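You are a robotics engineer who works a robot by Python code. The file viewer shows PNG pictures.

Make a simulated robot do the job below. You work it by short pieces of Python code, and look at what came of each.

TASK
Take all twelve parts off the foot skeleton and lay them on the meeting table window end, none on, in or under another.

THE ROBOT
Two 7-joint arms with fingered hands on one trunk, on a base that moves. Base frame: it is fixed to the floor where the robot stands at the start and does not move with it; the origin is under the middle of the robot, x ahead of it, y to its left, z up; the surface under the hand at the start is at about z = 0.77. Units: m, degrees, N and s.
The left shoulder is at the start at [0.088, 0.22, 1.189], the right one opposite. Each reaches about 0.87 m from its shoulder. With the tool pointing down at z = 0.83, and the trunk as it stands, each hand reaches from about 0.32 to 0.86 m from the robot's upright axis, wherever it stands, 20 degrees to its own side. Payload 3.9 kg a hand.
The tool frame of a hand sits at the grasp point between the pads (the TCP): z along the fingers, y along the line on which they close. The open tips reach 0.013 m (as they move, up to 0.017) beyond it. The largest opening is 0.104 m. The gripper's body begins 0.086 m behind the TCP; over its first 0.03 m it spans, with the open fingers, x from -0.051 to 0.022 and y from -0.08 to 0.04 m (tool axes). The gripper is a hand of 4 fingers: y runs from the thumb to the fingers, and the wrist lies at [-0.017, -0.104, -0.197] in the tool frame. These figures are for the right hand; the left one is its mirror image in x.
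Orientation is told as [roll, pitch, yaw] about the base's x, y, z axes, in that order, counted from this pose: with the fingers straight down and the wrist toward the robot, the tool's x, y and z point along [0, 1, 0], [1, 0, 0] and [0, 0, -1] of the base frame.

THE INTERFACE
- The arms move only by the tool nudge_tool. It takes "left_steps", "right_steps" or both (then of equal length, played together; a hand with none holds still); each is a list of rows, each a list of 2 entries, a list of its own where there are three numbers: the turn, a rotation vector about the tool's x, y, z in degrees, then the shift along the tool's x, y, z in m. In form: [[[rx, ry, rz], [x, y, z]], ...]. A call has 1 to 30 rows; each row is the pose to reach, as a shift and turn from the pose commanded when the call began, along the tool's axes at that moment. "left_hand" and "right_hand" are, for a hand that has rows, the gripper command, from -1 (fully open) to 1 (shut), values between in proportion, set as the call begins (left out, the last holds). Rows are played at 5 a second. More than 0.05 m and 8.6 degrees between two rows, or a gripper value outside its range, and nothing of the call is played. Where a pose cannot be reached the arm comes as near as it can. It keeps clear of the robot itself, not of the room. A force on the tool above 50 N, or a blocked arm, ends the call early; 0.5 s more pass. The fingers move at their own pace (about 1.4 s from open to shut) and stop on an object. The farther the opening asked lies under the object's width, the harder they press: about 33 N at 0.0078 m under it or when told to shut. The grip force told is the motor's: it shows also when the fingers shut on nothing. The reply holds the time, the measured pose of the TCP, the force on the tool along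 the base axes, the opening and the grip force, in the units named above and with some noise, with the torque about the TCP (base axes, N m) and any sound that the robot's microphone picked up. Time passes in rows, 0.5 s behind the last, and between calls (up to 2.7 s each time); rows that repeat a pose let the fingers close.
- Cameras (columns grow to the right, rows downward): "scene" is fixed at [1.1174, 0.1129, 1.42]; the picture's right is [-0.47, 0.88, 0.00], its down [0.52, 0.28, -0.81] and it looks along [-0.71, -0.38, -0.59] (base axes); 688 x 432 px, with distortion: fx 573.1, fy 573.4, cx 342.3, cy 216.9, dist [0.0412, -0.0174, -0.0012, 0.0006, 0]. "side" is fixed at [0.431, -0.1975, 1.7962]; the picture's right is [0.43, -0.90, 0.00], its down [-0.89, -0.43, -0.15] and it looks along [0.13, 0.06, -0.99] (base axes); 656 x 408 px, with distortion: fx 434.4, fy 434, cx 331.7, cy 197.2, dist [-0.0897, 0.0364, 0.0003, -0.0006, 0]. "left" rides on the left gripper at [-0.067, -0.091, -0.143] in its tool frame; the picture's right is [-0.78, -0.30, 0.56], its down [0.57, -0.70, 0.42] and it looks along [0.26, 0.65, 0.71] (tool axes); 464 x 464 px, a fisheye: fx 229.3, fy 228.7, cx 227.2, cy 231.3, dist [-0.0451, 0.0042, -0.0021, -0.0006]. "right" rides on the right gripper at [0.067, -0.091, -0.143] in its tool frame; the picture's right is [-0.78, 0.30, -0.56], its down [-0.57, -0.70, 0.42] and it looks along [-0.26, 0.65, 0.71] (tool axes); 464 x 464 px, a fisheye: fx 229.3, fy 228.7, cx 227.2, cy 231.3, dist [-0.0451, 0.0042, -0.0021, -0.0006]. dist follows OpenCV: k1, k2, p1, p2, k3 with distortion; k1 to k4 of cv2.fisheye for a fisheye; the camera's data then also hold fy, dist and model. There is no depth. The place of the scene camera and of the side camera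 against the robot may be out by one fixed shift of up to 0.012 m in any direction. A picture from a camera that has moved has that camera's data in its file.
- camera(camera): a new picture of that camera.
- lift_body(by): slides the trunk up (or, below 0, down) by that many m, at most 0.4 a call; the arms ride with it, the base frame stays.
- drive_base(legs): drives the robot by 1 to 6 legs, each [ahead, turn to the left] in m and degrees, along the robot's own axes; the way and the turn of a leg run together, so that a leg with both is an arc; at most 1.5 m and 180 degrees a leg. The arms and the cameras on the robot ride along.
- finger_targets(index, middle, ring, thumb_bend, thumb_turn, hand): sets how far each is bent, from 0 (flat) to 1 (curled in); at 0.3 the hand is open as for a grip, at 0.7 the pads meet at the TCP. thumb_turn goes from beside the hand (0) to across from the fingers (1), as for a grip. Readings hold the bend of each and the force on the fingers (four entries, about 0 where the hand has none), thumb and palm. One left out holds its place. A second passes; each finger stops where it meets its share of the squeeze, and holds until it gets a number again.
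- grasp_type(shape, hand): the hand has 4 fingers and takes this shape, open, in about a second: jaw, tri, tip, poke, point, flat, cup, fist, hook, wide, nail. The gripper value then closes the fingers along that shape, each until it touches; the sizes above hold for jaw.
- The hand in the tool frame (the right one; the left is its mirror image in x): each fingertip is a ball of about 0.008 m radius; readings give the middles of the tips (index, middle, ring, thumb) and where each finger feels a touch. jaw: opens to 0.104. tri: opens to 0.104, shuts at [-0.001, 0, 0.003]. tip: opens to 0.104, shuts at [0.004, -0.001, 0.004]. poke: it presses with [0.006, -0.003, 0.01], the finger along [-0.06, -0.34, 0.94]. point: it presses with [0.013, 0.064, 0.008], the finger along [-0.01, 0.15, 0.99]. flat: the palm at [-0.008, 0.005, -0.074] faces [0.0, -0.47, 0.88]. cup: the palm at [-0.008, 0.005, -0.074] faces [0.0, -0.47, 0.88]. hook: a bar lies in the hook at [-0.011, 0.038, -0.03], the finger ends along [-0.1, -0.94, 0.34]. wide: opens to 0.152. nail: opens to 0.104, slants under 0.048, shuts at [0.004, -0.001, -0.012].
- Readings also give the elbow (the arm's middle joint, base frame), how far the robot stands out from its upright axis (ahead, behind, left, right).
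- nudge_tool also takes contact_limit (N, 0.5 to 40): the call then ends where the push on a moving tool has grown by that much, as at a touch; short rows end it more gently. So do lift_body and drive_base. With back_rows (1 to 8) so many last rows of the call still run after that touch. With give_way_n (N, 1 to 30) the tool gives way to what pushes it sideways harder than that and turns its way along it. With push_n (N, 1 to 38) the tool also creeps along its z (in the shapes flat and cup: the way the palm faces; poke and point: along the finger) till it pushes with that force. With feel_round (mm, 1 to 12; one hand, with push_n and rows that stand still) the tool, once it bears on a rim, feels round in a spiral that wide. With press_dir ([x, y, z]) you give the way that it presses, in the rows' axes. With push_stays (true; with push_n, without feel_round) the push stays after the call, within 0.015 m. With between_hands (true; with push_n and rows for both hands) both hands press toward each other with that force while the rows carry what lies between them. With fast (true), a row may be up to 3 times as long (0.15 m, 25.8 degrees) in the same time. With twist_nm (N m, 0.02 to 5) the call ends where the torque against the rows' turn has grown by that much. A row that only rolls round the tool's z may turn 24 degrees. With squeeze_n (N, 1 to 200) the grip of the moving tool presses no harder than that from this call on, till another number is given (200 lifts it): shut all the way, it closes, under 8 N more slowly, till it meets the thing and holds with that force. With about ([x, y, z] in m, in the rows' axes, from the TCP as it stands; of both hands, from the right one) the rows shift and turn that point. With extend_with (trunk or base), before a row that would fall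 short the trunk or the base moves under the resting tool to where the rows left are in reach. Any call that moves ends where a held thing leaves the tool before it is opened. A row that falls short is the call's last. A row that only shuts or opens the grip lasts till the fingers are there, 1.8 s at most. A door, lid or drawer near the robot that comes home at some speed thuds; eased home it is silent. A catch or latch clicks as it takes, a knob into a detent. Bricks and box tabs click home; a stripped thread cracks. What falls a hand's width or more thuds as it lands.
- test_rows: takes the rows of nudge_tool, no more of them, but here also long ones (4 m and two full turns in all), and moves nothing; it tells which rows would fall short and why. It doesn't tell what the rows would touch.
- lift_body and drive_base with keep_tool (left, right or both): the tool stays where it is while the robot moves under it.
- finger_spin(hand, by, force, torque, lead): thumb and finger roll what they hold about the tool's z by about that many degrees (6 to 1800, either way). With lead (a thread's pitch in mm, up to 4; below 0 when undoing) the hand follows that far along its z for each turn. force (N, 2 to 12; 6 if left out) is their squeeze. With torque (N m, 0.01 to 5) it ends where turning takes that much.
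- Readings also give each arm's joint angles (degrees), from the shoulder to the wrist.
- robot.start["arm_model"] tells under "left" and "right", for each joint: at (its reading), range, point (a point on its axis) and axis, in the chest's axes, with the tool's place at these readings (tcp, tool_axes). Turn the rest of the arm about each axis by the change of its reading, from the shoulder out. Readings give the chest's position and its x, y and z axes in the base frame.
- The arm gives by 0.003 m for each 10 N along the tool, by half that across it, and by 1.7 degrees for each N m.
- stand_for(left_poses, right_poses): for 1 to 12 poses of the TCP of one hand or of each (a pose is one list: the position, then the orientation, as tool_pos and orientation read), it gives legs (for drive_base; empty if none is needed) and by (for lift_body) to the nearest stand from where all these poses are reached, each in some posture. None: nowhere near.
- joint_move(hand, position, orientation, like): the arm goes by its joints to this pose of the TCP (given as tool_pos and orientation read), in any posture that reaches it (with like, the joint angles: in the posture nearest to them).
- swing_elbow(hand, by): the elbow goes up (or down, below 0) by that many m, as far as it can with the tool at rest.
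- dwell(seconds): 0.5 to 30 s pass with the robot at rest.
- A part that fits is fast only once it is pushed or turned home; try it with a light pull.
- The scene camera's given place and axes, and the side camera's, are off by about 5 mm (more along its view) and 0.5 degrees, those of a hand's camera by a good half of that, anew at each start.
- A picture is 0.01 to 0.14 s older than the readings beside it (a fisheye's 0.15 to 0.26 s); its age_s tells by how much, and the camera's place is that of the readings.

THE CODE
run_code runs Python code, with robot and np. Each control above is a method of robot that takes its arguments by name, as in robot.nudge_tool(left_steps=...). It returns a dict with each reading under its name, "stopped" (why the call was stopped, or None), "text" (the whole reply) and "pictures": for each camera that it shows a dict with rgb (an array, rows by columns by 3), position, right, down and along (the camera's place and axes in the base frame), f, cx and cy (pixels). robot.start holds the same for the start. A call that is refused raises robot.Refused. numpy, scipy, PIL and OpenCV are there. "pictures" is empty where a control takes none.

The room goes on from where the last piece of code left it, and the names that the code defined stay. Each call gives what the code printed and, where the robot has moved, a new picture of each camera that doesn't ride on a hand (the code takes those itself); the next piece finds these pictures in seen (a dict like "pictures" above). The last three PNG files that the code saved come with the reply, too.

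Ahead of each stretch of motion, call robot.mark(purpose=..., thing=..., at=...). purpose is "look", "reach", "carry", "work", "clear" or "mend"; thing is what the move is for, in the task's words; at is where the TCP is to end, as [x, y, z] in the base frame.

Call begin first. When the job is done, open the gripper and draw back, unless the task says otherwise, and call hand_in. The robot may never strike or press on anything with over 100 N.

Request:
begin()

```text
The code runs in /workdir/runs/start0.
clock: 0.0
left_tool_pos: [0.5973, 0.1059, 1.0346]
left_orientation: [0.0, 0.0, 0.1]
left_ft_force: [-0.1, 0.6, -0.2]
left_wrist_torque: [0.03, 0.0, -0.01]
left_width: 0.1036
left_gripper_force: 0.0
left_shape: jaw
left_bend: [0.3, 0.3, 0.3, 0.3, 0.98]
left_finger forces: [0.0, 0.0, 0.0, 0.0, 0.0, 0.1]
left_fingertips: [[-0.0122, 0.0593, 0.0029], [0.0111, 0.06, 0.0048], [0.0351, 0.0606, 0.0001], [-0.0005, -0.0603, 0.0011]]
left_joint angles: [60.3, 55.9, -51.4, 117.8, 48.8, -86.8, 68.1]
left_elbow: [0.3048, 0.4065, 1.1383]
right_tool_pos: [0.4293, -0.387, 0.9907]
right_orientation: [0.1, 0.0, 0.0]
right_ft_force: [0.0, 0.3, 0.1]
right_wrist_torque: [0.01, 0.01, -0.02]
right_width: 0.1037
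right_gripper_force: 0.1
right_shape: jaw
right_bend: [0.3, 0.3, 0.3, 0.3, 0.98]
right_finger forces: [0.0, 0.0, 0.0, 0.0, 0.0, 0.0]
right_fingertips: [[0.0126, 0.059, 0.0036], [-0.0109, 0.06, 0.0039], [-0.0347, 0.0595, 0.0001], [0.0002, -0.0597, 0.0011]]
right_joint angles: [12.2, 146.7, -50.5, 133.6, -4.1, 3.8, 129.4]
right_elbow: [0.0545, -0.4018, 1.4103]
trunk travel left (down, up): [-0.632, 0.308]
robot x, y, heading: [-0.0013, -0.0012, 0.1]
stands out: [0.674, 0.235, 0.476, 0.495]
chest position: [0.0004, -0.0004, 1.1796]
chest axes: [[1.0, 0.0, -0.0002], [0.0, 1.0, 0.0001], [0.0002, -0.0001, 1.0]]
at 0 s; pictures: scene, side
```

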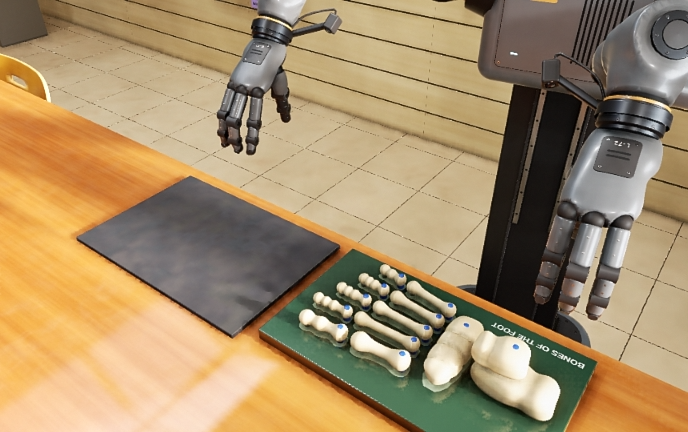

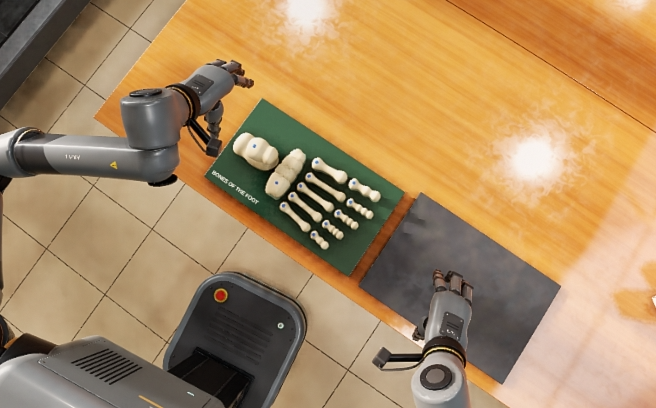

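```python
from PIL import Image
import cv2
print(robot.start.keys())
P=robot.start['pictures']
for k,v in P.items():
    print(k,{a:(b if a!='rgb' else b.shape) for a,b in v.items()})
def save(img,name,scale=1,crop=None):
    im=Image.fromarray(img)
    if crop: im=im.crop(crop)
    im=im.resize((int(im.width*scale),int(im.height*scale)),Image.LANCZOS)
    im.save(name)
save(P['scene']['rgb'],'a.png',4,(250,230,610,432))
save(P['side']['rgb'],'b.png',6,(195,90,415,285))
print(robot.start['arm_model'])
```

```text
dict_keys(['stopped', 'text', 'clock', 'left_tool_pos', 'left_orientation', 'left_ft_force', 'left_wrist_torque', 'left_width', 'left_gripper_force', 'left_shape', 'left_bend', 'left_finger forces', 'left_fingertips', 'left_joint angles', 'left_elbow', 'right_tool_pos', 'right_orientation', 'right_ft_force', 'right_wrist_torque', 'right_width', 'right_gripper_force', 'right_shape', 'right_bend', 'right_finger forces', 'right_fingertips', 'right_joint angles', 'right_elbow', 'trunk travel left (down, up)', 'robot x, y, heading', 'stands out', 'chest position', 'chest axes', 'pictures', 'arm_model'])
scene {'position': array([1.1174, 0.1129, 1.42  ]), 'right': array([-0.4722,  0.8815,  0.    ]), 'down': array([ 0.5186,  0.2778, -0.8087]), 'along': array([-0.7128, -0.3819, -0.5883]), 'f': 573.1, 'cx': 342.3, 'cy': 216.9, 'fy': 573.4, 'dist': array([ 0.0412, -0.0174, -0.0012,  0.0006,  0.    ]), 'model': 'radial', 'age_s': 0.04, 'rgb': (432, 688, 3)}
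right {'position': array([ 0.3374, -0.3209,  1.1327]), 'right': array([ 0.2954, -0.7768,  0.5563]), 'down': array([-0.7017, -0.5715, -0.4254]), 'along': array([ 0.6484, -0.2647, -0.7138]), 'f': 229.3, 'cx': 227.2, 'cy': 231.3, 'fy': 228.7, 'dist': array([-0.0451,  0.0042, -0.0021, -0.0006]), 'model': 'fisheye', 'age_s': 0.192, 'rgb': (464, 464, 3)}
left {'position': array([0.5069, 0.0389, 1.1776]), 'right': array([-0.2963, -0.7757, -0.5572]), 'down': array([-0.7026,  0.5722, -0.4229]), 'along': array([ 0.6469,  0.2663, -0.7147]), 'f': 229.3, 'cx': 227.2, 'cy': 231.3, 'fy': 228.7, 'dist': array([-0.0451,  0.0042, -0.0021, -0.0006]), 'model': 'fisheye', 'age_s': 0.2, 'rgb': (464, 464, 3)}
side {'position': array([ 0.431 , -0.1975,  1.7962]), 'right': array([ 0.4319, -0.9019,  0.    ]), 'down': array([-0.8918, -0.4271, -0.1493]), 'along': array([ 0.1347,  0.0645, -0.9888]), 'f': 434.4, 'cx': 331.7, 'cy': 197.2, 'fy': 434.0, 'dist': array([-0.0897,  0.0364,  0.0003, -0.0006,  0.    ]), 'model': 'radial', 'age_s': 0.025, 'rgb': (408, 656, 3)}
{'left': {'at': [60.25, 55.9, -51.4, 117.85, 48.78, -86.79, 68.06], 'range': [[-66.0, 170.0], [-23.0, 147.0], [-147.0, 147.0], [2.0, 144.0], [-164.0, 164.0], [-115.0, 115.0], [-172.0, 172.0]], 'point': [[0.0698, 0.1536, 0.0001], [0.0877, 0.2201, 0.01], [0.1464, 0.2818, -0.0061], [0.3054, 0.4059, -0.0404], [0.3697, 0.3144, -0.0242], [0.4924, 0.1229, 0.0519], [0.5255, 0.1229, 0.008]], 'axis': [[0.0, -0.9554, -0.2955], [0.4961, -0.2565, 0.8295], [-0.6775, -0.7119, 0.185], [-0.0488, -0.2074, -0.977], [-0.3325, 0.9258, -0.1799], [-0.7406, -0.3744, -0.558], [-0.6016, -0.0004, 0.7988]], 'slides': [False, False, False, False, False, False, False], 'tcp': [0.5968, 0.1061, -0.1447], 'tool_axes': [[-0.0009, 1.0, -0.0002], [1.0, 0.0009, -0.0002], [-0.0002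, -0.0002, -1.0]]}, 'right': {'at': [12.23, 146.68, -50.49, 133.63, -4.09, 3.85, 129.35], 'range': [[-66.0, 170.0], [-23.0, 147.0], [-147.0, 147.0], [2.0, 144.0], [-164.0, 164.0], [-115.0, 115.0], [-172.0, 172.0]], 'point': [[0.0698, -0.1535, 0.0001], [0.0742, -0.2228, 0.0005], [0.0625, -0.2709, 0.0718], [0.0575, -0.4008, 0.2298], [0.1391, -0.4309, 0.1576], [0.3242, -0.4042, 0.0075], [0.3573, -0.4042, -0.0364]], 'axis': [[0.0, -0.9553, 0.2956], [-0.9773, -0.0626, -0.2025], [-0.1348, -0.5536, 0.8218], [0.6499, 0.5766, 0.495], [0.6344, -0.0529, -0.7712], [0.6184, 0.6334, 0.4652], [0.6018, -0.0011, -0.7986]], 'slides': [False, False, False, False, False, False, False], 'tcp': [0.4287, -0.3876, -0.1891], 'tool_axes': [[0.0014, 1.0, -0.0003], [1.0, -0.0014, 0.0], [0.0, -0.0003, -1.0]]}}
at 0 s; pictures: a.png, b.png
```

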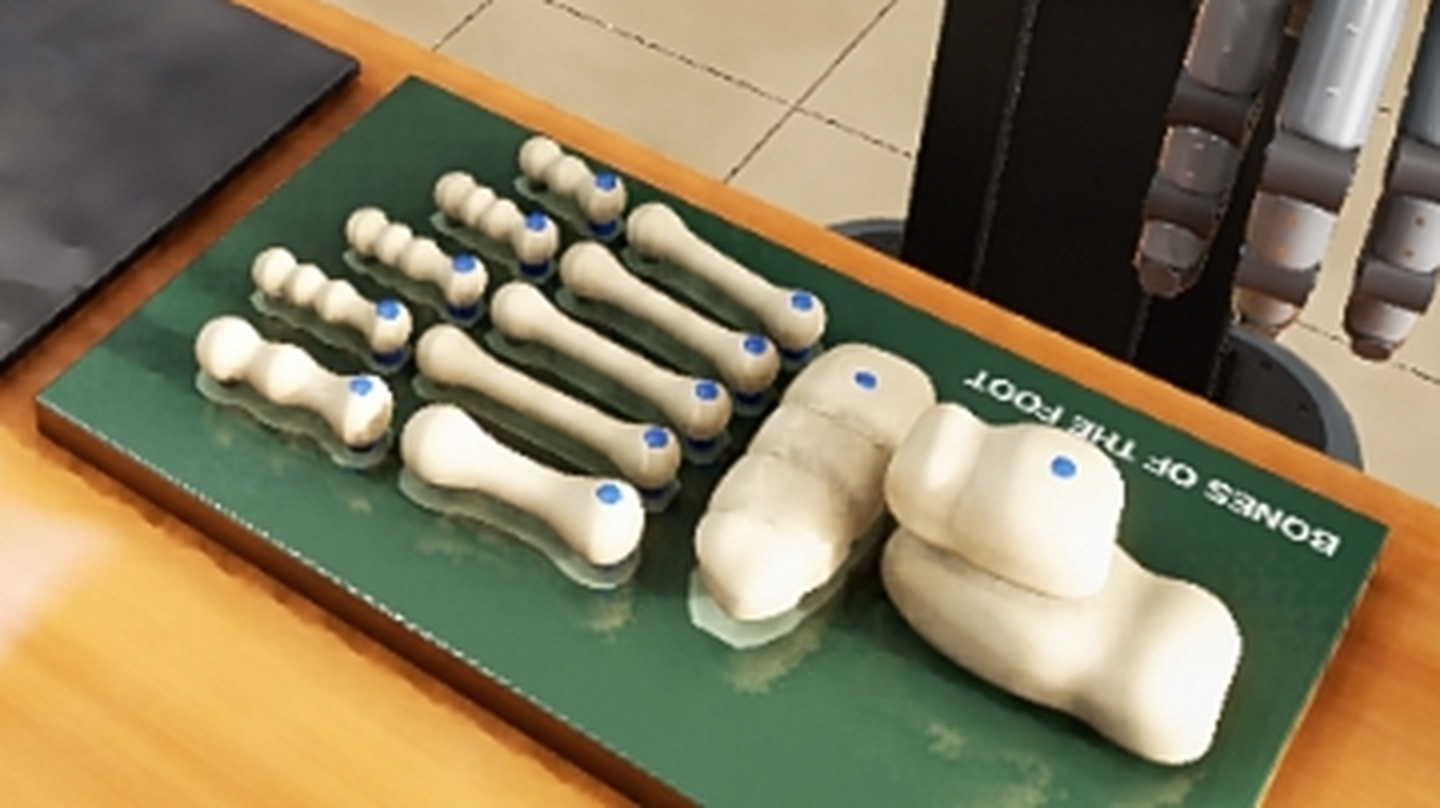

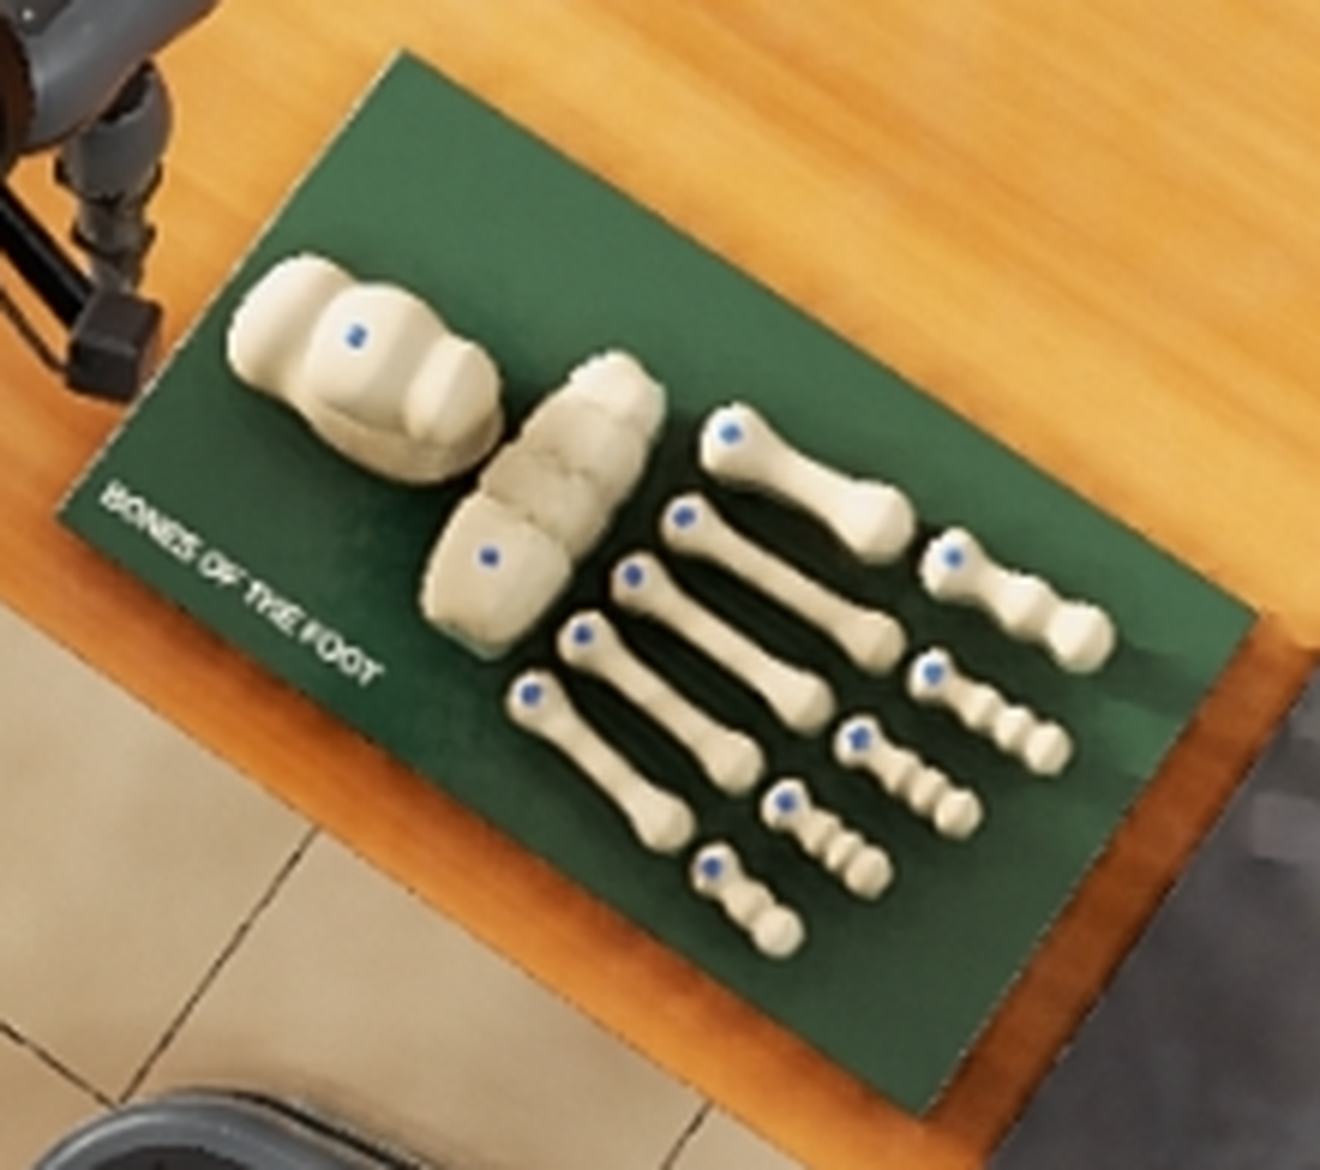

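```python
def Kmat(c): return np.array([[c['f'],0,c['cx']],[0,c.get('fy',c['f']),c['cy']],[0,0,1.]])
def Rc(c): return np.array([c['right'],c['down'],c['along']])
def ray(c,uv):
    uv=np.array(uv,float).reshape(-1,1,2)
    if c['model']=='fisheye': n=cv2.fisheye.undistortPoints(uv,Kmat(c),np.array(c['dist']))
    else: n=cv2.undistortPoints(uv,Kmat(c),np.array(c['dist']))
    n=n.reshape(-1,2); d=np.c_[n,np.ones(len(n))]@Rc(c)
    return d/np.linalg.norm(d,axis=1,keepdims=True)
def proj(c,X):
    X=np.array(X,float).reshape(-1,3); q=(X-c['position'])@Rc(c).T
    if c['model']=='fisheye':
        r=np.hypot(q[:,0],q[:,1])+1e-12; th=np.arctan2(r,q[:,2]); k=c['dist']
        td=th*(1+k[0]*th**2+k[1]*th**4+k[2]*th**6+k[3]*th**8)
        return np.c_[c['f']*td*q[:,0]/r+c['cx'],c['fy']*td*q[:,1]/r+c['cy']]
    p,_=cv2.projectPoints(q.reshape(-1,1,3),np.zeros(3),np.zeros(3),Kmat(c),np.array(c['dist']))
    return p.reshape(-1,2)
def onz(c,uv,z):
    d=ray(c,uv); t=(z-c['position'][2])/d[:,2]
    return c['position']+d*t[:,None]
def tri(obs):
    A=np.zeros((3,3));b=np.zeros(3);L=[]
    for c,uv in obs:
        d=ray(c,uv)[0];M=np.eye(3)-np.outer(d,d);A+=M;b+=M@c['position'];L.append((M,c['position']))
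    X=np.linalg.solve(A,b)
    return X,[float(np.linalg.norm(M@(X-p))) for M,p in L]
def avg(cam,n=6):
    L=[robot.camera(camera=cam)['pictures'][cam] for i in range(n)]
    c=dict(L[-1]); c['rgb']=np.mean([l['rgb'].astype(float) for l in L],0).round().astype(np.uint8); return c
S0={k:avg(k) for k in ['scene','side','left','right']}
save(S0['left']['rgb'],'a.png',2.5)
save(S0['right']['rgb'],'b.png',2.5)
save(S0['side']['rgb'],'c.png',2)
np.set_printoptions(precision=4,suppress=True,linewidth=160)
```

```text
at 0 s; pictures: a.png, b.png, c.png
```

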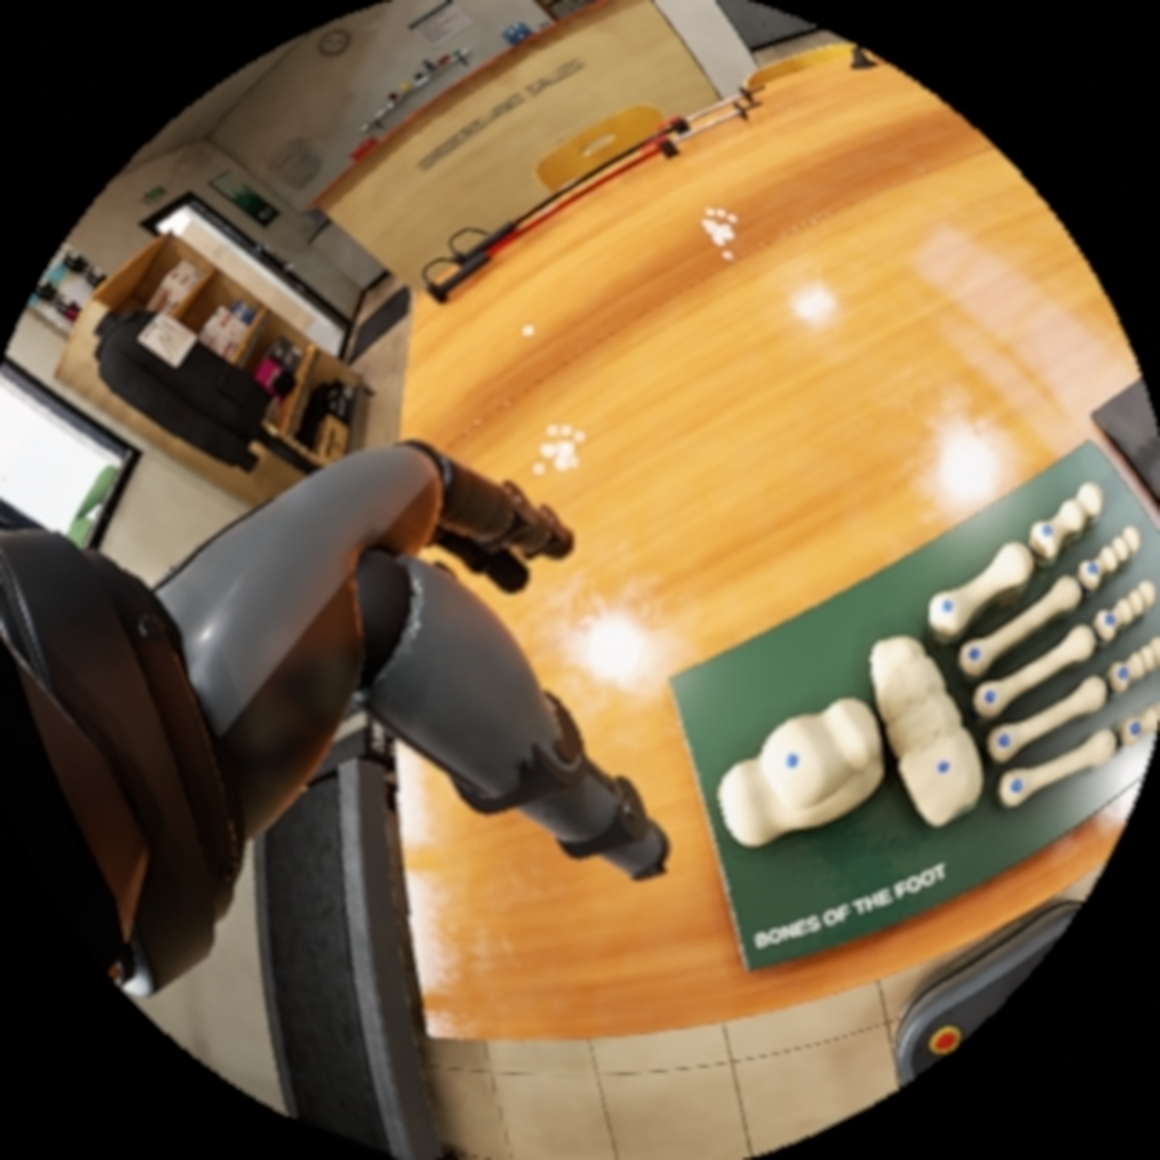

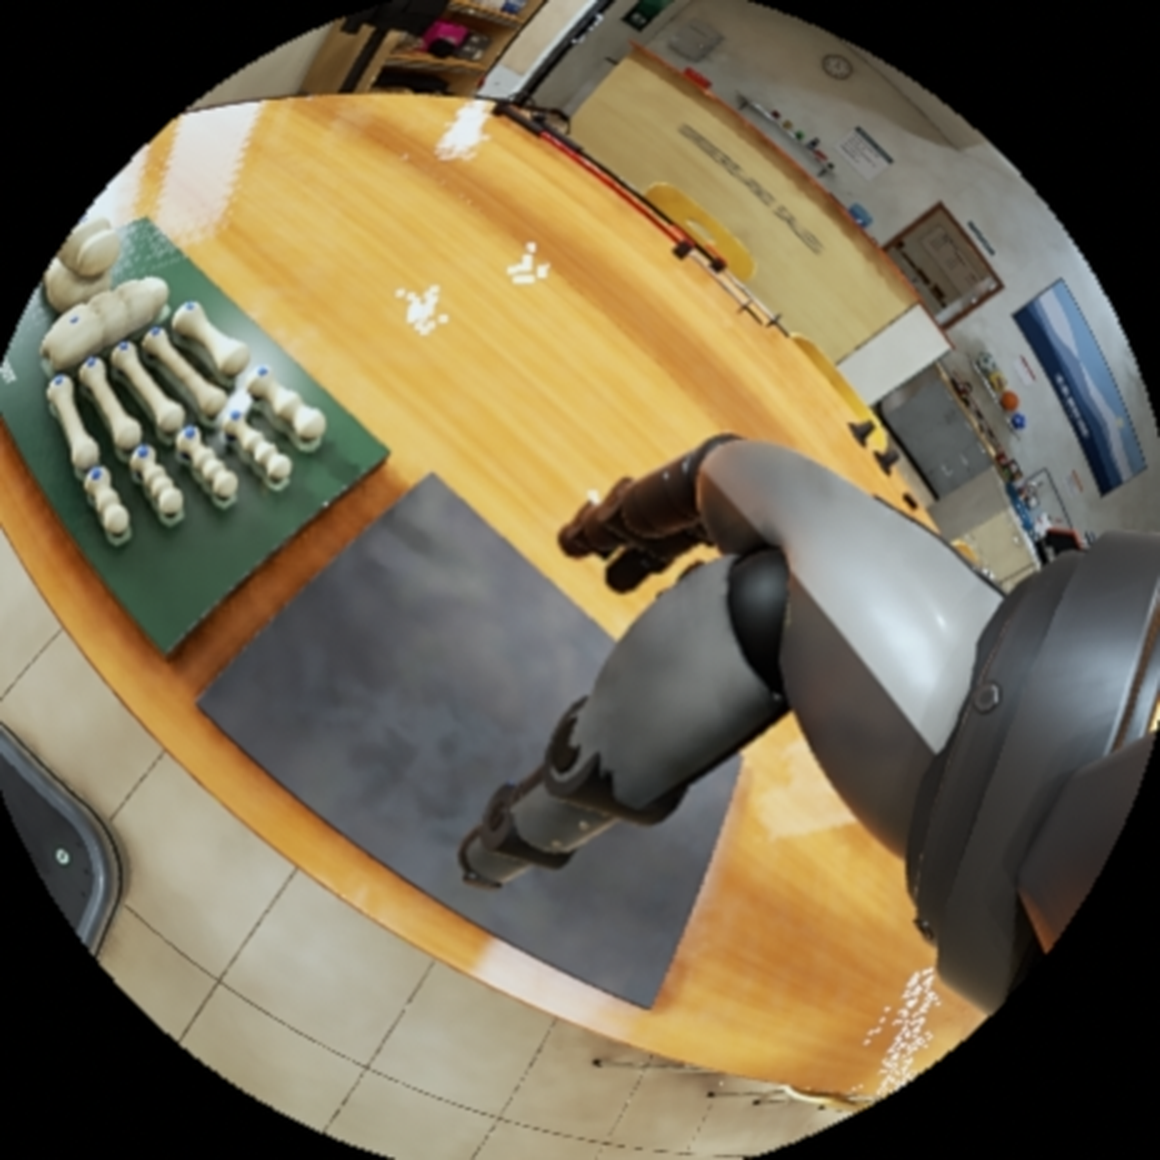

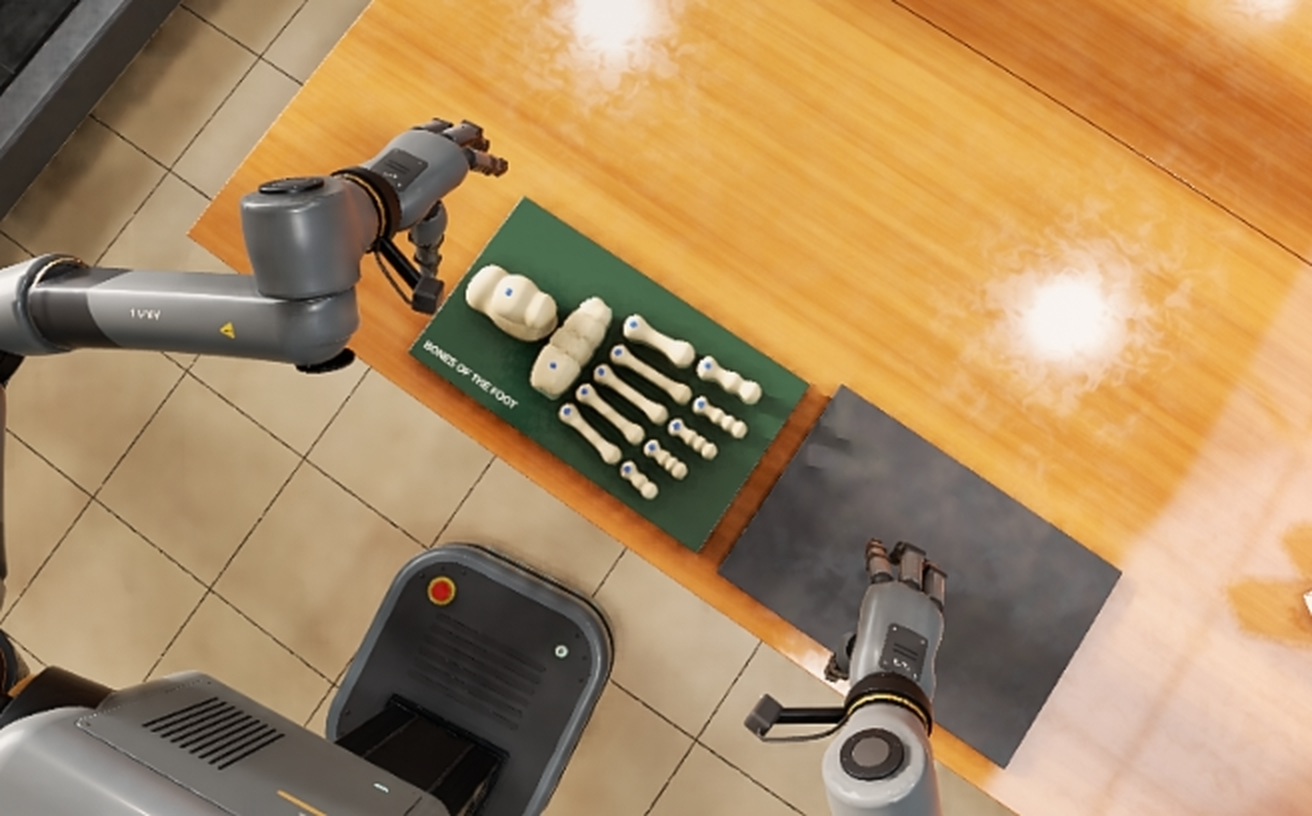

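```python
from scipy import ndimage as ndi
def dots(c,thr=25):
    im=c['rgb'].astype(float)
    s=im[...,2]-im[...,0]
    m=(s>thr)&(im[...,2]>im[...,1]+8)&(im[...,2]>90)
    lab,n=ndi.label(m); out=[]
    for i in range(1,n+1):
        mm=ndi.binary_dilation(lab==i,iterations=1)
        w=np.clip(s+20,0,None)*mm
        ys,xs=np.nonzero(mm); ww=w[ys,xs]
        out.append((float((xs*ww).sum()/ww.sum()),float((ys*ww).sum()/ww.sum()),int((lab==i).sum())))
    return out
for k in S0:
    print(k,[tuple(np.round(d,1)) for d in np.array(dots(S0[k]))] if 0 else np.round(np.array(dots(S0[k])),1).tolist())
save(S0['right']['rgb'],'a.png',7,(0,75,170,275))
save(S0['left']['rgb'],'b.png',6,(260,165,464,395))
save(S0['scene']['rgb'],'c.png',6,(285,250,485,400))
```

```text
scene [[401.0, 274.6, 18.0], [383.8, 284.7, 20.0], [365.8, 295.3, 22.0], [450.2, 304.6, 21.0], [346.8, 306.7, 25.0], [438.4, 315.6, 21.0], [466.1, 324.6, 17.0], [340.2, 326.0, 23.0], [426.2, 326.9, 21.0], [413.5, 338.8, 24.0], [515.5, 346.5, 30.0], [402.1, 353.2, 29.0]]
side [[253.9, 145.5, 8.0], [316.0, 161.5, 8.0], [308.5, 175.5, 4.0], [353.1, 182.3, 7.0], [276.1, 182.3, 3.0], [300.2, 185.4, 4.0], [291.6, 195.3, 4.0], [349.9, 201.4, 8.0], [282.9, 205.1, 6.0], [337.7, 212.5, 7.0], [325.4, 223.1, 5.0], [313.1, 234.0, 5.0]]
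left [[205.6, 12.1, 9.0], [208.0, 12.9, 1.0], [206.9, 13.9, 1.0], [418.0, 212.0, 9.0], [436.4, 227.1, 11.0], [378.2, 242.3, 17.0], [443.3, 247.4, 10.0], [389.3, 261.1, 12.0], [448.8, 268.9, 10.0], [395.5, 278.2, 14.0], [453.4, 290.9, 12.0], [401.2, 295.8, 14.0], [316.2, 303.9, 22.0], [376.7, 306.4, 13.0], [406.1, 314.0, 16.0]]
right [[204.4, 1.1, 2.0], [205.9, 2.0, 1.0], [344.1, 85.5, 26.0], [33.0, 87.0, 1.0], [433.3, 144.5, 1117.0], [75.3, 121.9, 9.0], [411.1, 121.1, 1.0], [29.3, 127.3, 3.0], [61.8, 131.6, 10.0], [49.1, 137.8, 8.0], [36.1, 144.1, 9.0], [104.3, 147.4, 18.0], [22.9, 151.3, 11.0], [424.8, 153.8, 21.0], [428.9, 162.4, 19.0], [93.5, 164.7, 22.0], [407.9, 167.8, 30.0], [432.0, 168.8, 6.0], [75.3, 172.0, 22.0], [433.5, 173.0, 2.0], [56.7, 179.9, 18.0], [445.9, 184.5, 2.0], [37.9, 188.8, 20.0], [410.0, 206.2, 70.0], [445.8, 271.6, 225.0], [438.0, 265.0, 1.0], [457.9, 280.0, 83.0]]
at 0 s; pictures: a.png, b.png, c.png
```

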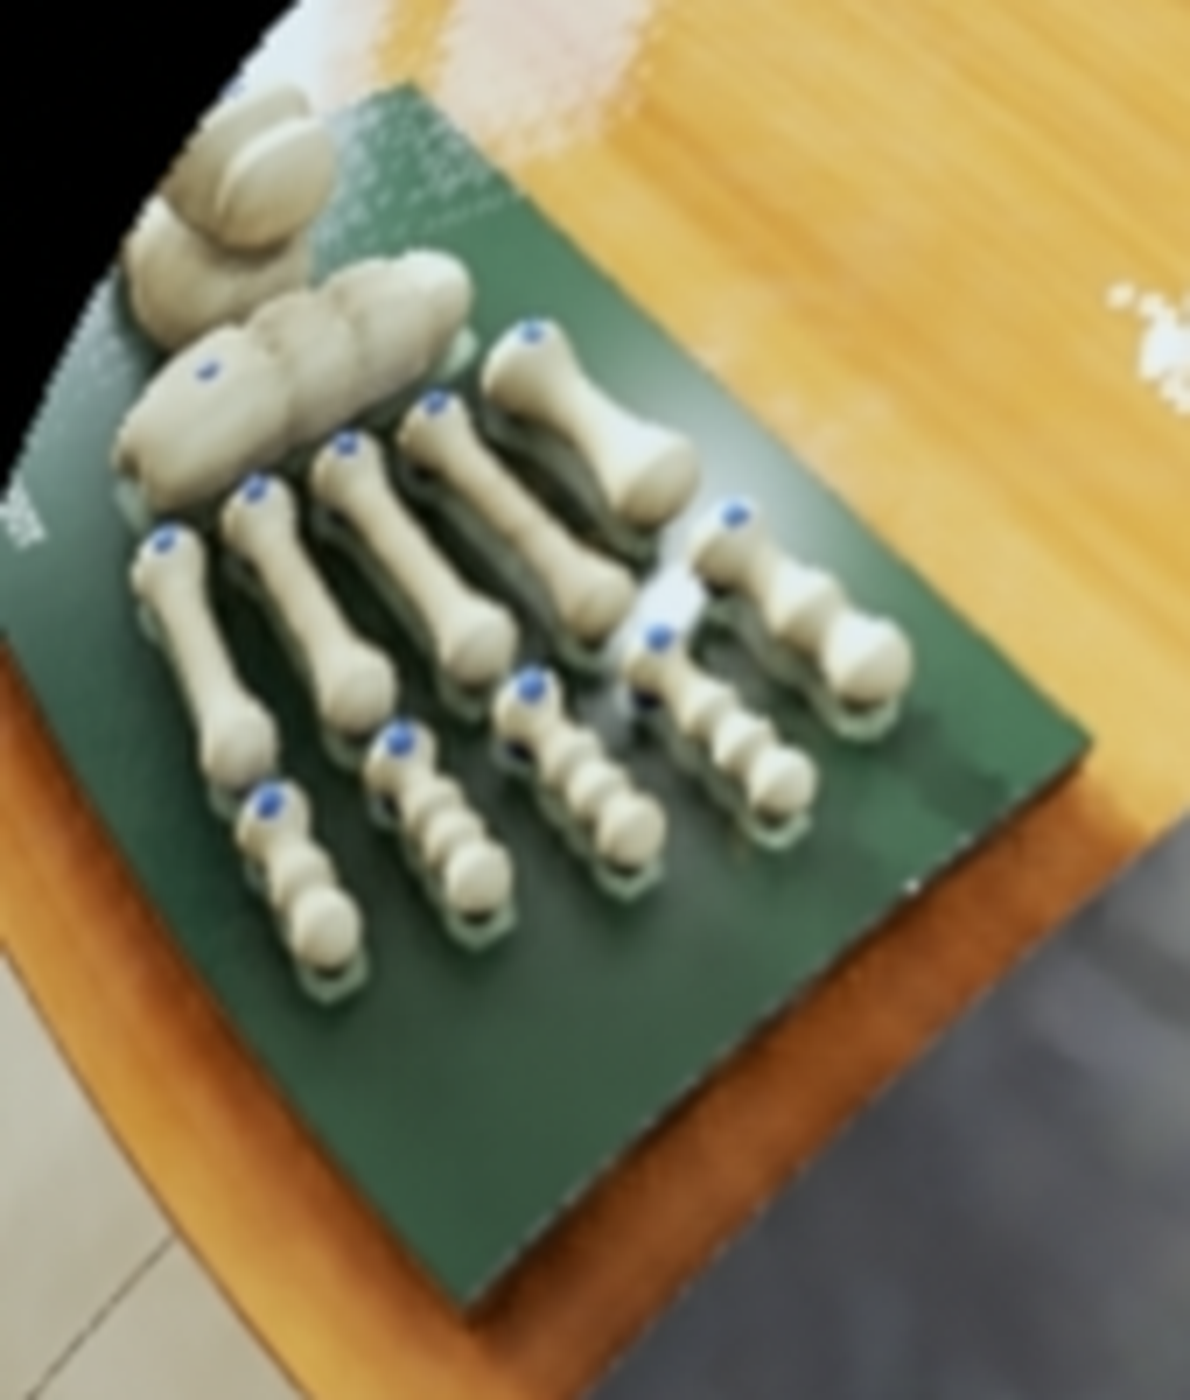

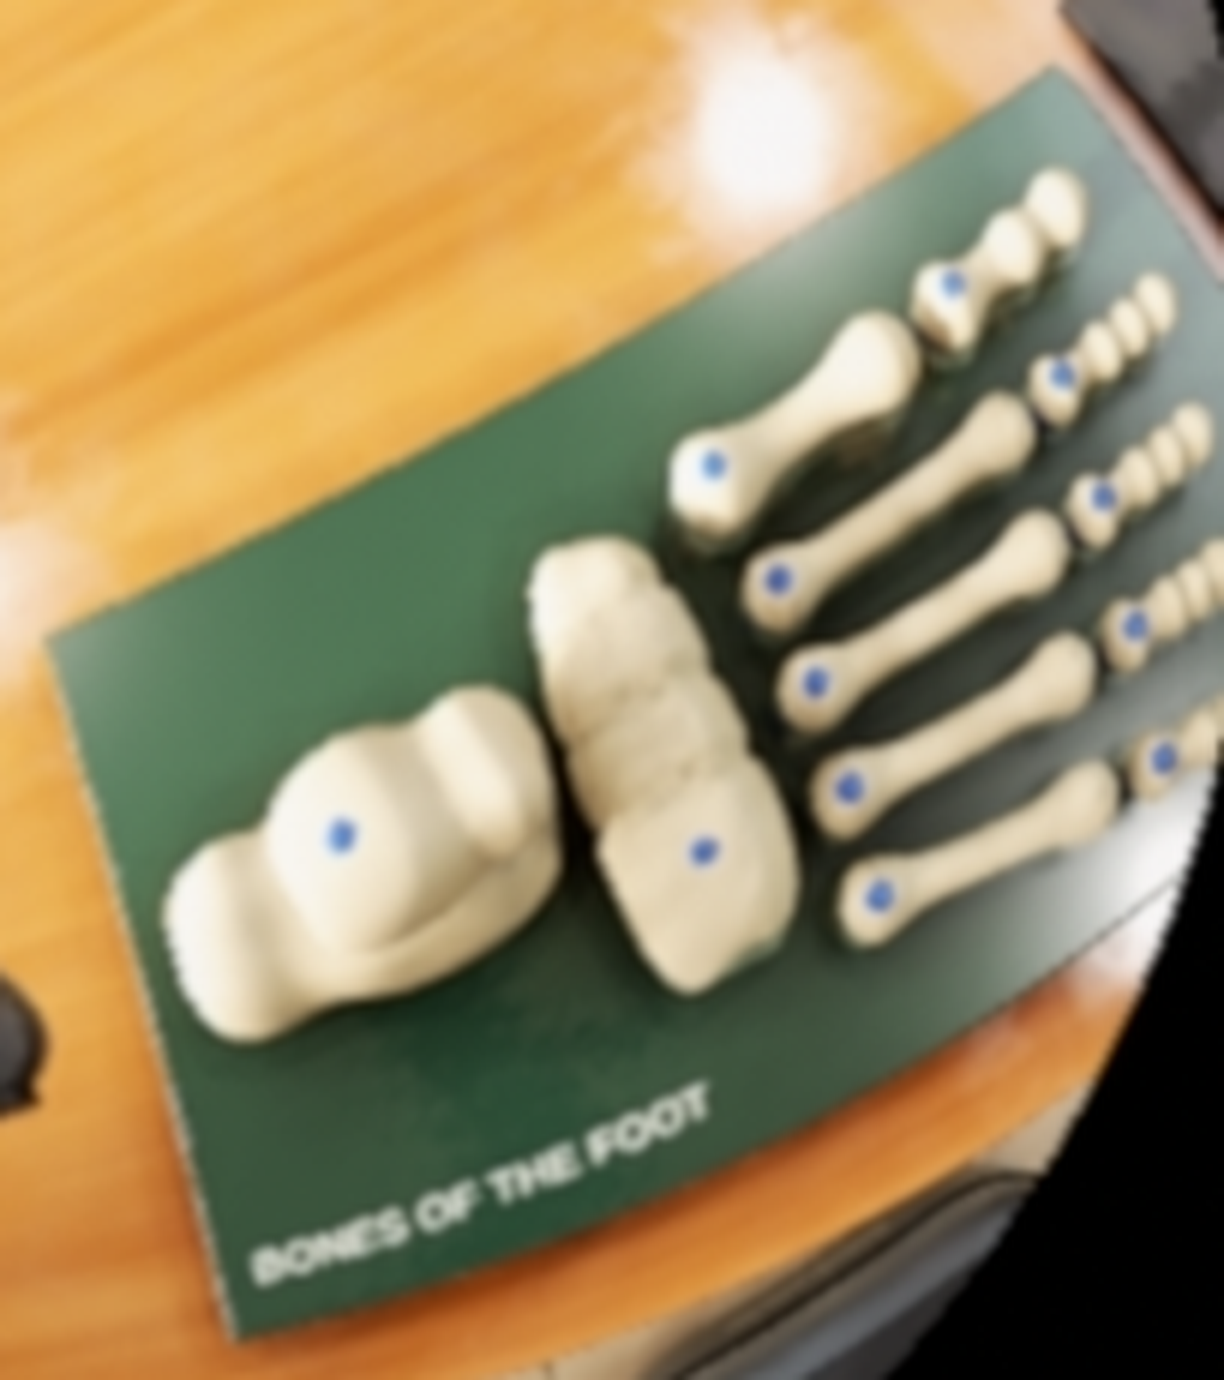

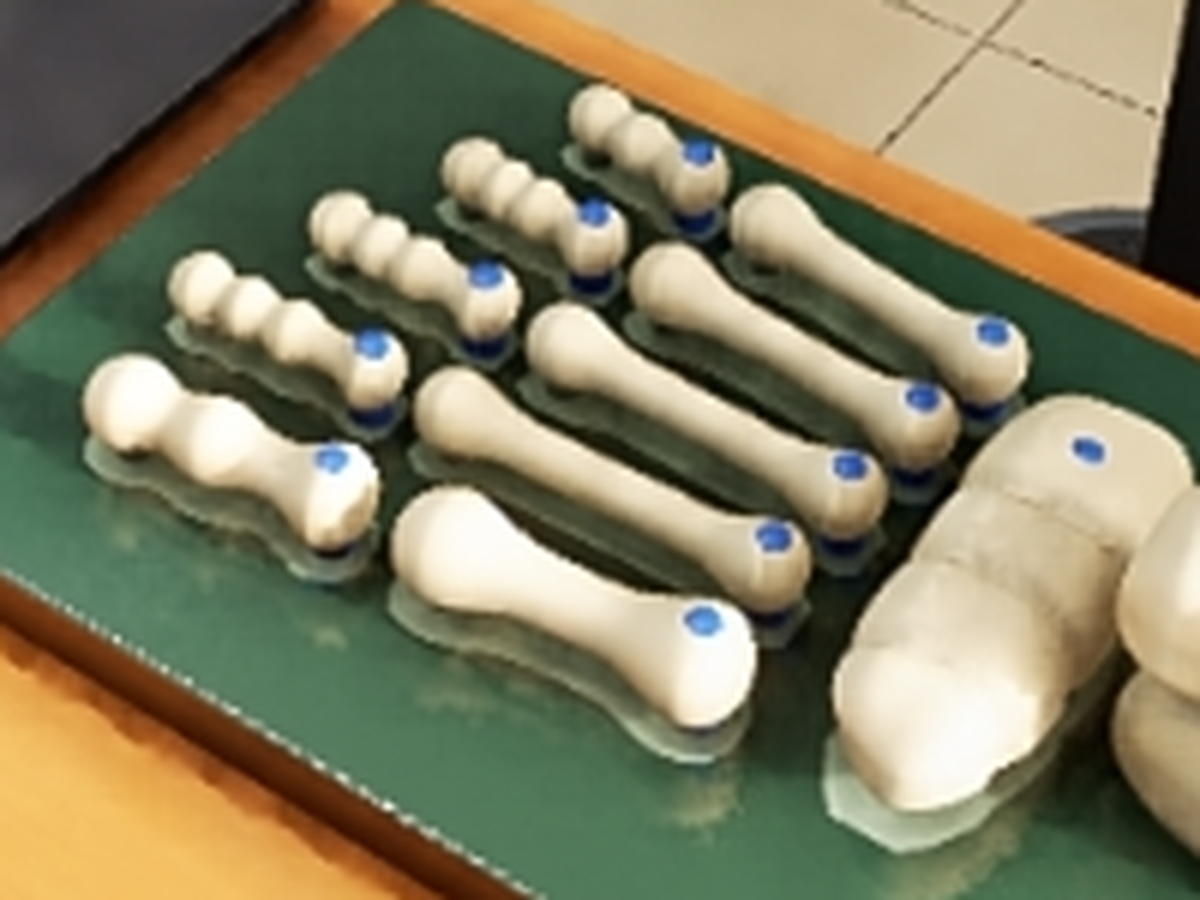

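```python
from scipy.optimize import least_squares
from scipy.spatial.transform import Rotation as Rot
obs={
'T5':dict(scene=(401.0,274.6),side=(313.1,234.0),left=(453.4,290.9),right=(37.9,188.8)),
'T4':dict(scene=(383.8,284.7),side=(325.4,223.1),left=(448.8,268.9),right=(56.7,179.9)),
'T3':dict(scene=(365.8,295.3),side=(337.7,212.5),left=(443.3,247.4),right=(75.3,172.0)),
'T2':dict(scene=(346.8,306.7),side=(349.9,201.4),left=(436.4,227.1),right=(93.5,164.7)),
'T1':dict(scene=(340.2,326.0),side=(353.1,182.3),left=(418.0,212.0),right=(104.3,147.4)),
'M5':dict(scene=(450.2,304.6),side=(282.9,205.1),left=(406.1,314.0),right=(22.9,151.3)),
'M4':dict(scene=(438.4,315.6),side=(291.6,195.3),left=(401.2,295.8),right=(36.1,144.1)),
'M3':dict(scene=(426.2,326.9),side=(300.2,185.4),left=(395.5,278.2),right=(49.1,137.8)),
'M2':dict(scene=(413.5,338.8),side=(308.5,175.5),left=(389.3,261.1),right=(61.8,131.6)),
'M1':dict(scene=(402.1,353.2),side=(316.0,161.5),left=(378.2,242.3),right=(75.3,121.9)),
'MID':dict(scene=(466.1,324.6),side=(276.1,182.3),left=(376.7,306.4),right=(29.3,127.3)),
'TAL':dict(scene=(515.5,346.5),side=(253.9,145.5),left=(316.2,303.9)),
}
def cp(x,y,s,o): return (o[0]+x/s-0.5,o[1]+y/s-0.5)
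obs['Bfr']=dict(scene=cp(36,399,4,(250,230)),side=cp(1260,612,6,(195,90)),left=cp(1054,65,6,(260,165)),right=cp(1094,741,7,(0,75)))
obs['Bnr']=dict(scene=cp(412,74,4,(250,230)),side=cp(922,1117,6,(195,90)),right=cp(466,1312,7,(0,75)))
obs['Bnl']=dict(scene=cp(1389,526,4,(250,230)),side=cp(56,515,6,(195,90)),left=cp(234,1341,6,(260,165)))
obs['Bfl']=dict(side=cp(402,47,6,(195,90)),left=cp(45,639,6,(260,165)),right=cp(410,80,7,(0,75)))
for n,o in obs.items():
    X,r=tri([(S0[k],uv) for k,uv in o.items()]); print(n,X,np.round(r,4))
def adj(c,p):
    c=dict(c); R=Rot.from_rotvec(p[3:6]).as_matrix()
    c['position']=c['position']+p[:3]
    for a in ['right','down','along']: c[a]=R@c[a]
    return c
cams=['scene','side','left','right']; names=list(obs)
X0=np.array([tri([(S0[k],uv) for k,uv in obs[n].items()])[0] for n in names])
def res(v):
    sh=v[24:27]; X=v[27:].reshape(-1,3); r=[]
    for i,k in enumerate(cams):
        p=v[6*i:6*i+6].copy()
        sp,sr=(0.004,np.radians(.35)) if i<2 else (0.002,np.radians(.2))
        r+=list(p[:3]/sp)+list(p[3:]/sr)
        if i<2: p[:3]+=sh
        c=adj(S0[k],p); uv=proj(c,X)
        for j,n in enumerate(names):
            if k in obs[n]: r+=list((uv[j]-obs[n][k])/(0.25 if n[0]!='B' else 0.6))
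    r+=list(sh/0.005)
    return np.array(r)
s=least_squares(res,np.r_[np.zeros(27),X0.ravel()],x_scale=0.01)
v=s.x; print(s.cost,len(s.fun)); print(v[:24].reshape(4,6),v[24:27])
PT=dict(zip(names,v[27:].reshape(-1,3)))
for n in names: print(n,PT[n])
CA={}
for i,k in enumerate(cams):
    p=v[6*i:6*i+6].copy()
    if i<2:p[:3]+=v[24:27]
    CA[k]=p
C0={k:adj(S0[k],CA[k]) for k in cams}
cov=np.linalg.inv(s.jac.T@s.jac); print(np.sqrt(np.diag(cov))[27:33])
```

```text
T5 [ 0.4671 -0.1256  0.8105] [0.0042 0.0071 0.0018 0.0093]
T4 [ 0.5018 -0.1397  0.8104] [0.004  0.0072 0.002  0.0092]
T3 [ 0.5363 -0.1542  0.8104] [0.0038 0.0072 0.0019 0.0093]
T2 [ 0.5716 -0.1683  0.8104] [0.0038 0.0073 0.0021 0.0094]
T1 [ 0.6146 -0.1561  0.8156] [0.0039 0.0072 0.0018 0.0096]
M5 [ 0.4962 -0.0341  0.8134] [0.0043 0.0077 0.0019 0.0097]
M4 [ 0.5257 -0.0417  0.8132] [0.0043 0.0077 0.0018 0.0097]
M3 [ 0.555  -0.0492  0.8128] [0.004  0.0078 0.0018 0.0097]
M2 [ 0.5844 -0.0563  0.8132] [0.0043 0.0076 0.0017 0.0099]
M1 [ 0.6206 -0.0584  0.8188] [0.0041 0.0074 0.0015 0.0099]
MID [0.5357 0.0015 0.8255] [0.0042 0.0078 0.0016 0.0099]
TAL [0.586  0.0733 0.8639] [0.0011 0.0047 0.004 ]
Bfr [ 0.6532 -0.2742  0.7836] [0.0026 0.0072 0.0025 0.009 ]
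Bnr [ 0.4166 -0.2393  0.7833] [0.0028 0.0066 0.0092]
Bnl [0.4815 0.1722 0.7853] [0.0009 0.0059 0.0053]
Bfl [0.7084 0.135  0.7968] [0.01   0.0025 0.0079]
9.548547869931639 147
[[-0.0033  0.0003 -0.0006 -0.0003  0.0007 -0.0016]
 [ 0.0002  0.0014  0.0017  0.0051  0.0017  0.0017]
 [-0.0014  0.0013  0.0014 -0.0001  0.0003  0.0014]
 [ 0.0022 -0.0017 -0.0016 -0.0019  0.0002 -0.005 ]] [-0.0048  0.0027  0.0017]
T5 [ 0.4644 -0.1227  0.8132]
T4 [ 0.4989 -0.1368  0.8133]
T3 [ 0.5332 -0.1512  0.8136]
T2 [ 0.5682 -0.1653  0.8137]
T1 [ 0.611  -0.1532  0.8188]
M5 [ 0.4937 -0.0312  0.8155]
M4 [ 0.523  -0.0389  0.8155]
M3 [ 0.5521 -0.0464  0.8154]
M2 [ 0.5815 -0.0536  0.8158]
M1 [ 0.6173 -0.0558  0.8215]
MID [0.5331 0.0044 0.8277]
TAL [0.5813 0.0777 0.8708]
Bfr [ 0.6483 -0.2705  0.7881]
Bnr [ 0.4129 -0.2357  0.7868]
Bnl [0.4771 0.1766 0.7905]
Bfl [0.7109 0.141  0.7902]
[0.0016 0.0016 0.0026 0.0017 0.0016 0.0025]
at 0 s; pictures: none, as the robot has not moved
```

```python
from PIL import ImageDraw
def ortho(c,z,xr,yr,ppm=3000,grid=0.02):
    # up = +x, left = +y
    xs=np.arange(xr[1],xr[0],-1/ppm); ys=np.arange(yr[1],yr[0],-1/ppm)
    XX,YY=np.meshgrid(xs,ys,indexing='ij')
    uv=proj(c,np.c_[XX.ravel(),YY.ravel(),np.full(XX.size,z)]).astype(np.float32)
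    im=cv2.remap(c['rgb'],uv[:,0].reshape(XX.shape),uv[:,1].reshape(XX.shape),cv2.INTER_CUBIC)
    I=Image.fromarray(im); d=ImageDraw.Draw(I,'RGBA')
    if grid:
        for x in np.arange(np.ceil(xr[0]/grid)*grid,xr[1],grid):
            r=(xr[1]-x)*ppm; d.line([(0,r),(I.width,r)],fill=(255,0,0,70)); d.text((2,r),'%.2f'%x,fill=(255,255,255,255))
        for y in np.arange(np.ceil(yr[0]/grid)*grid,yr[1],grid):
            q=(yr[1]-y)*ppm; d.line([(q,0),(q,I.height)],fill=(255,0,0,70)); d.text((q+2,2),'%.2f'%y,fill=(255,255,255,255))
    return I
ortho(C0['side'],0.803,(0.42,0.68),(-0.26,0.16),3500).save('a.png')
ortho(C0['left'],0.803,(0.42,0.68),(-0.26,0.16),3500).save('b.png')
ortho(C0['side'],0.772,(0.3,1.0),(-0.7,0.5),1200,0.05).save('c.png')
# mat corners
for sc,sd in [((339.5,245),(359.5,286)),((232,334.5),(420.5,192)),((77,238),(560,286)),((190.5,176),(502,384))]:
    print(tri([(C0['scene'],sc),(C0['side'],sd)]))
```

```text
(array([ 0.4033, -0.2683,  0.7749]), [0.0015689054543959263, 0.0015689054543960754])
(array([ 0.667 , -0.3068,  0.7766]), [0.0004702902699303784, 0.000470290269930621])
(array([ 0.6065, -0.7017,  0.7716]), [0.0009278435056708004, 0.000927843505670806])
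(array([ 0.3415, -0.6624,  0.7708]), [0.001113872275400125, 0.0011138722753999339])
at 0 s; pictures: a.png, b.png, c.png
```

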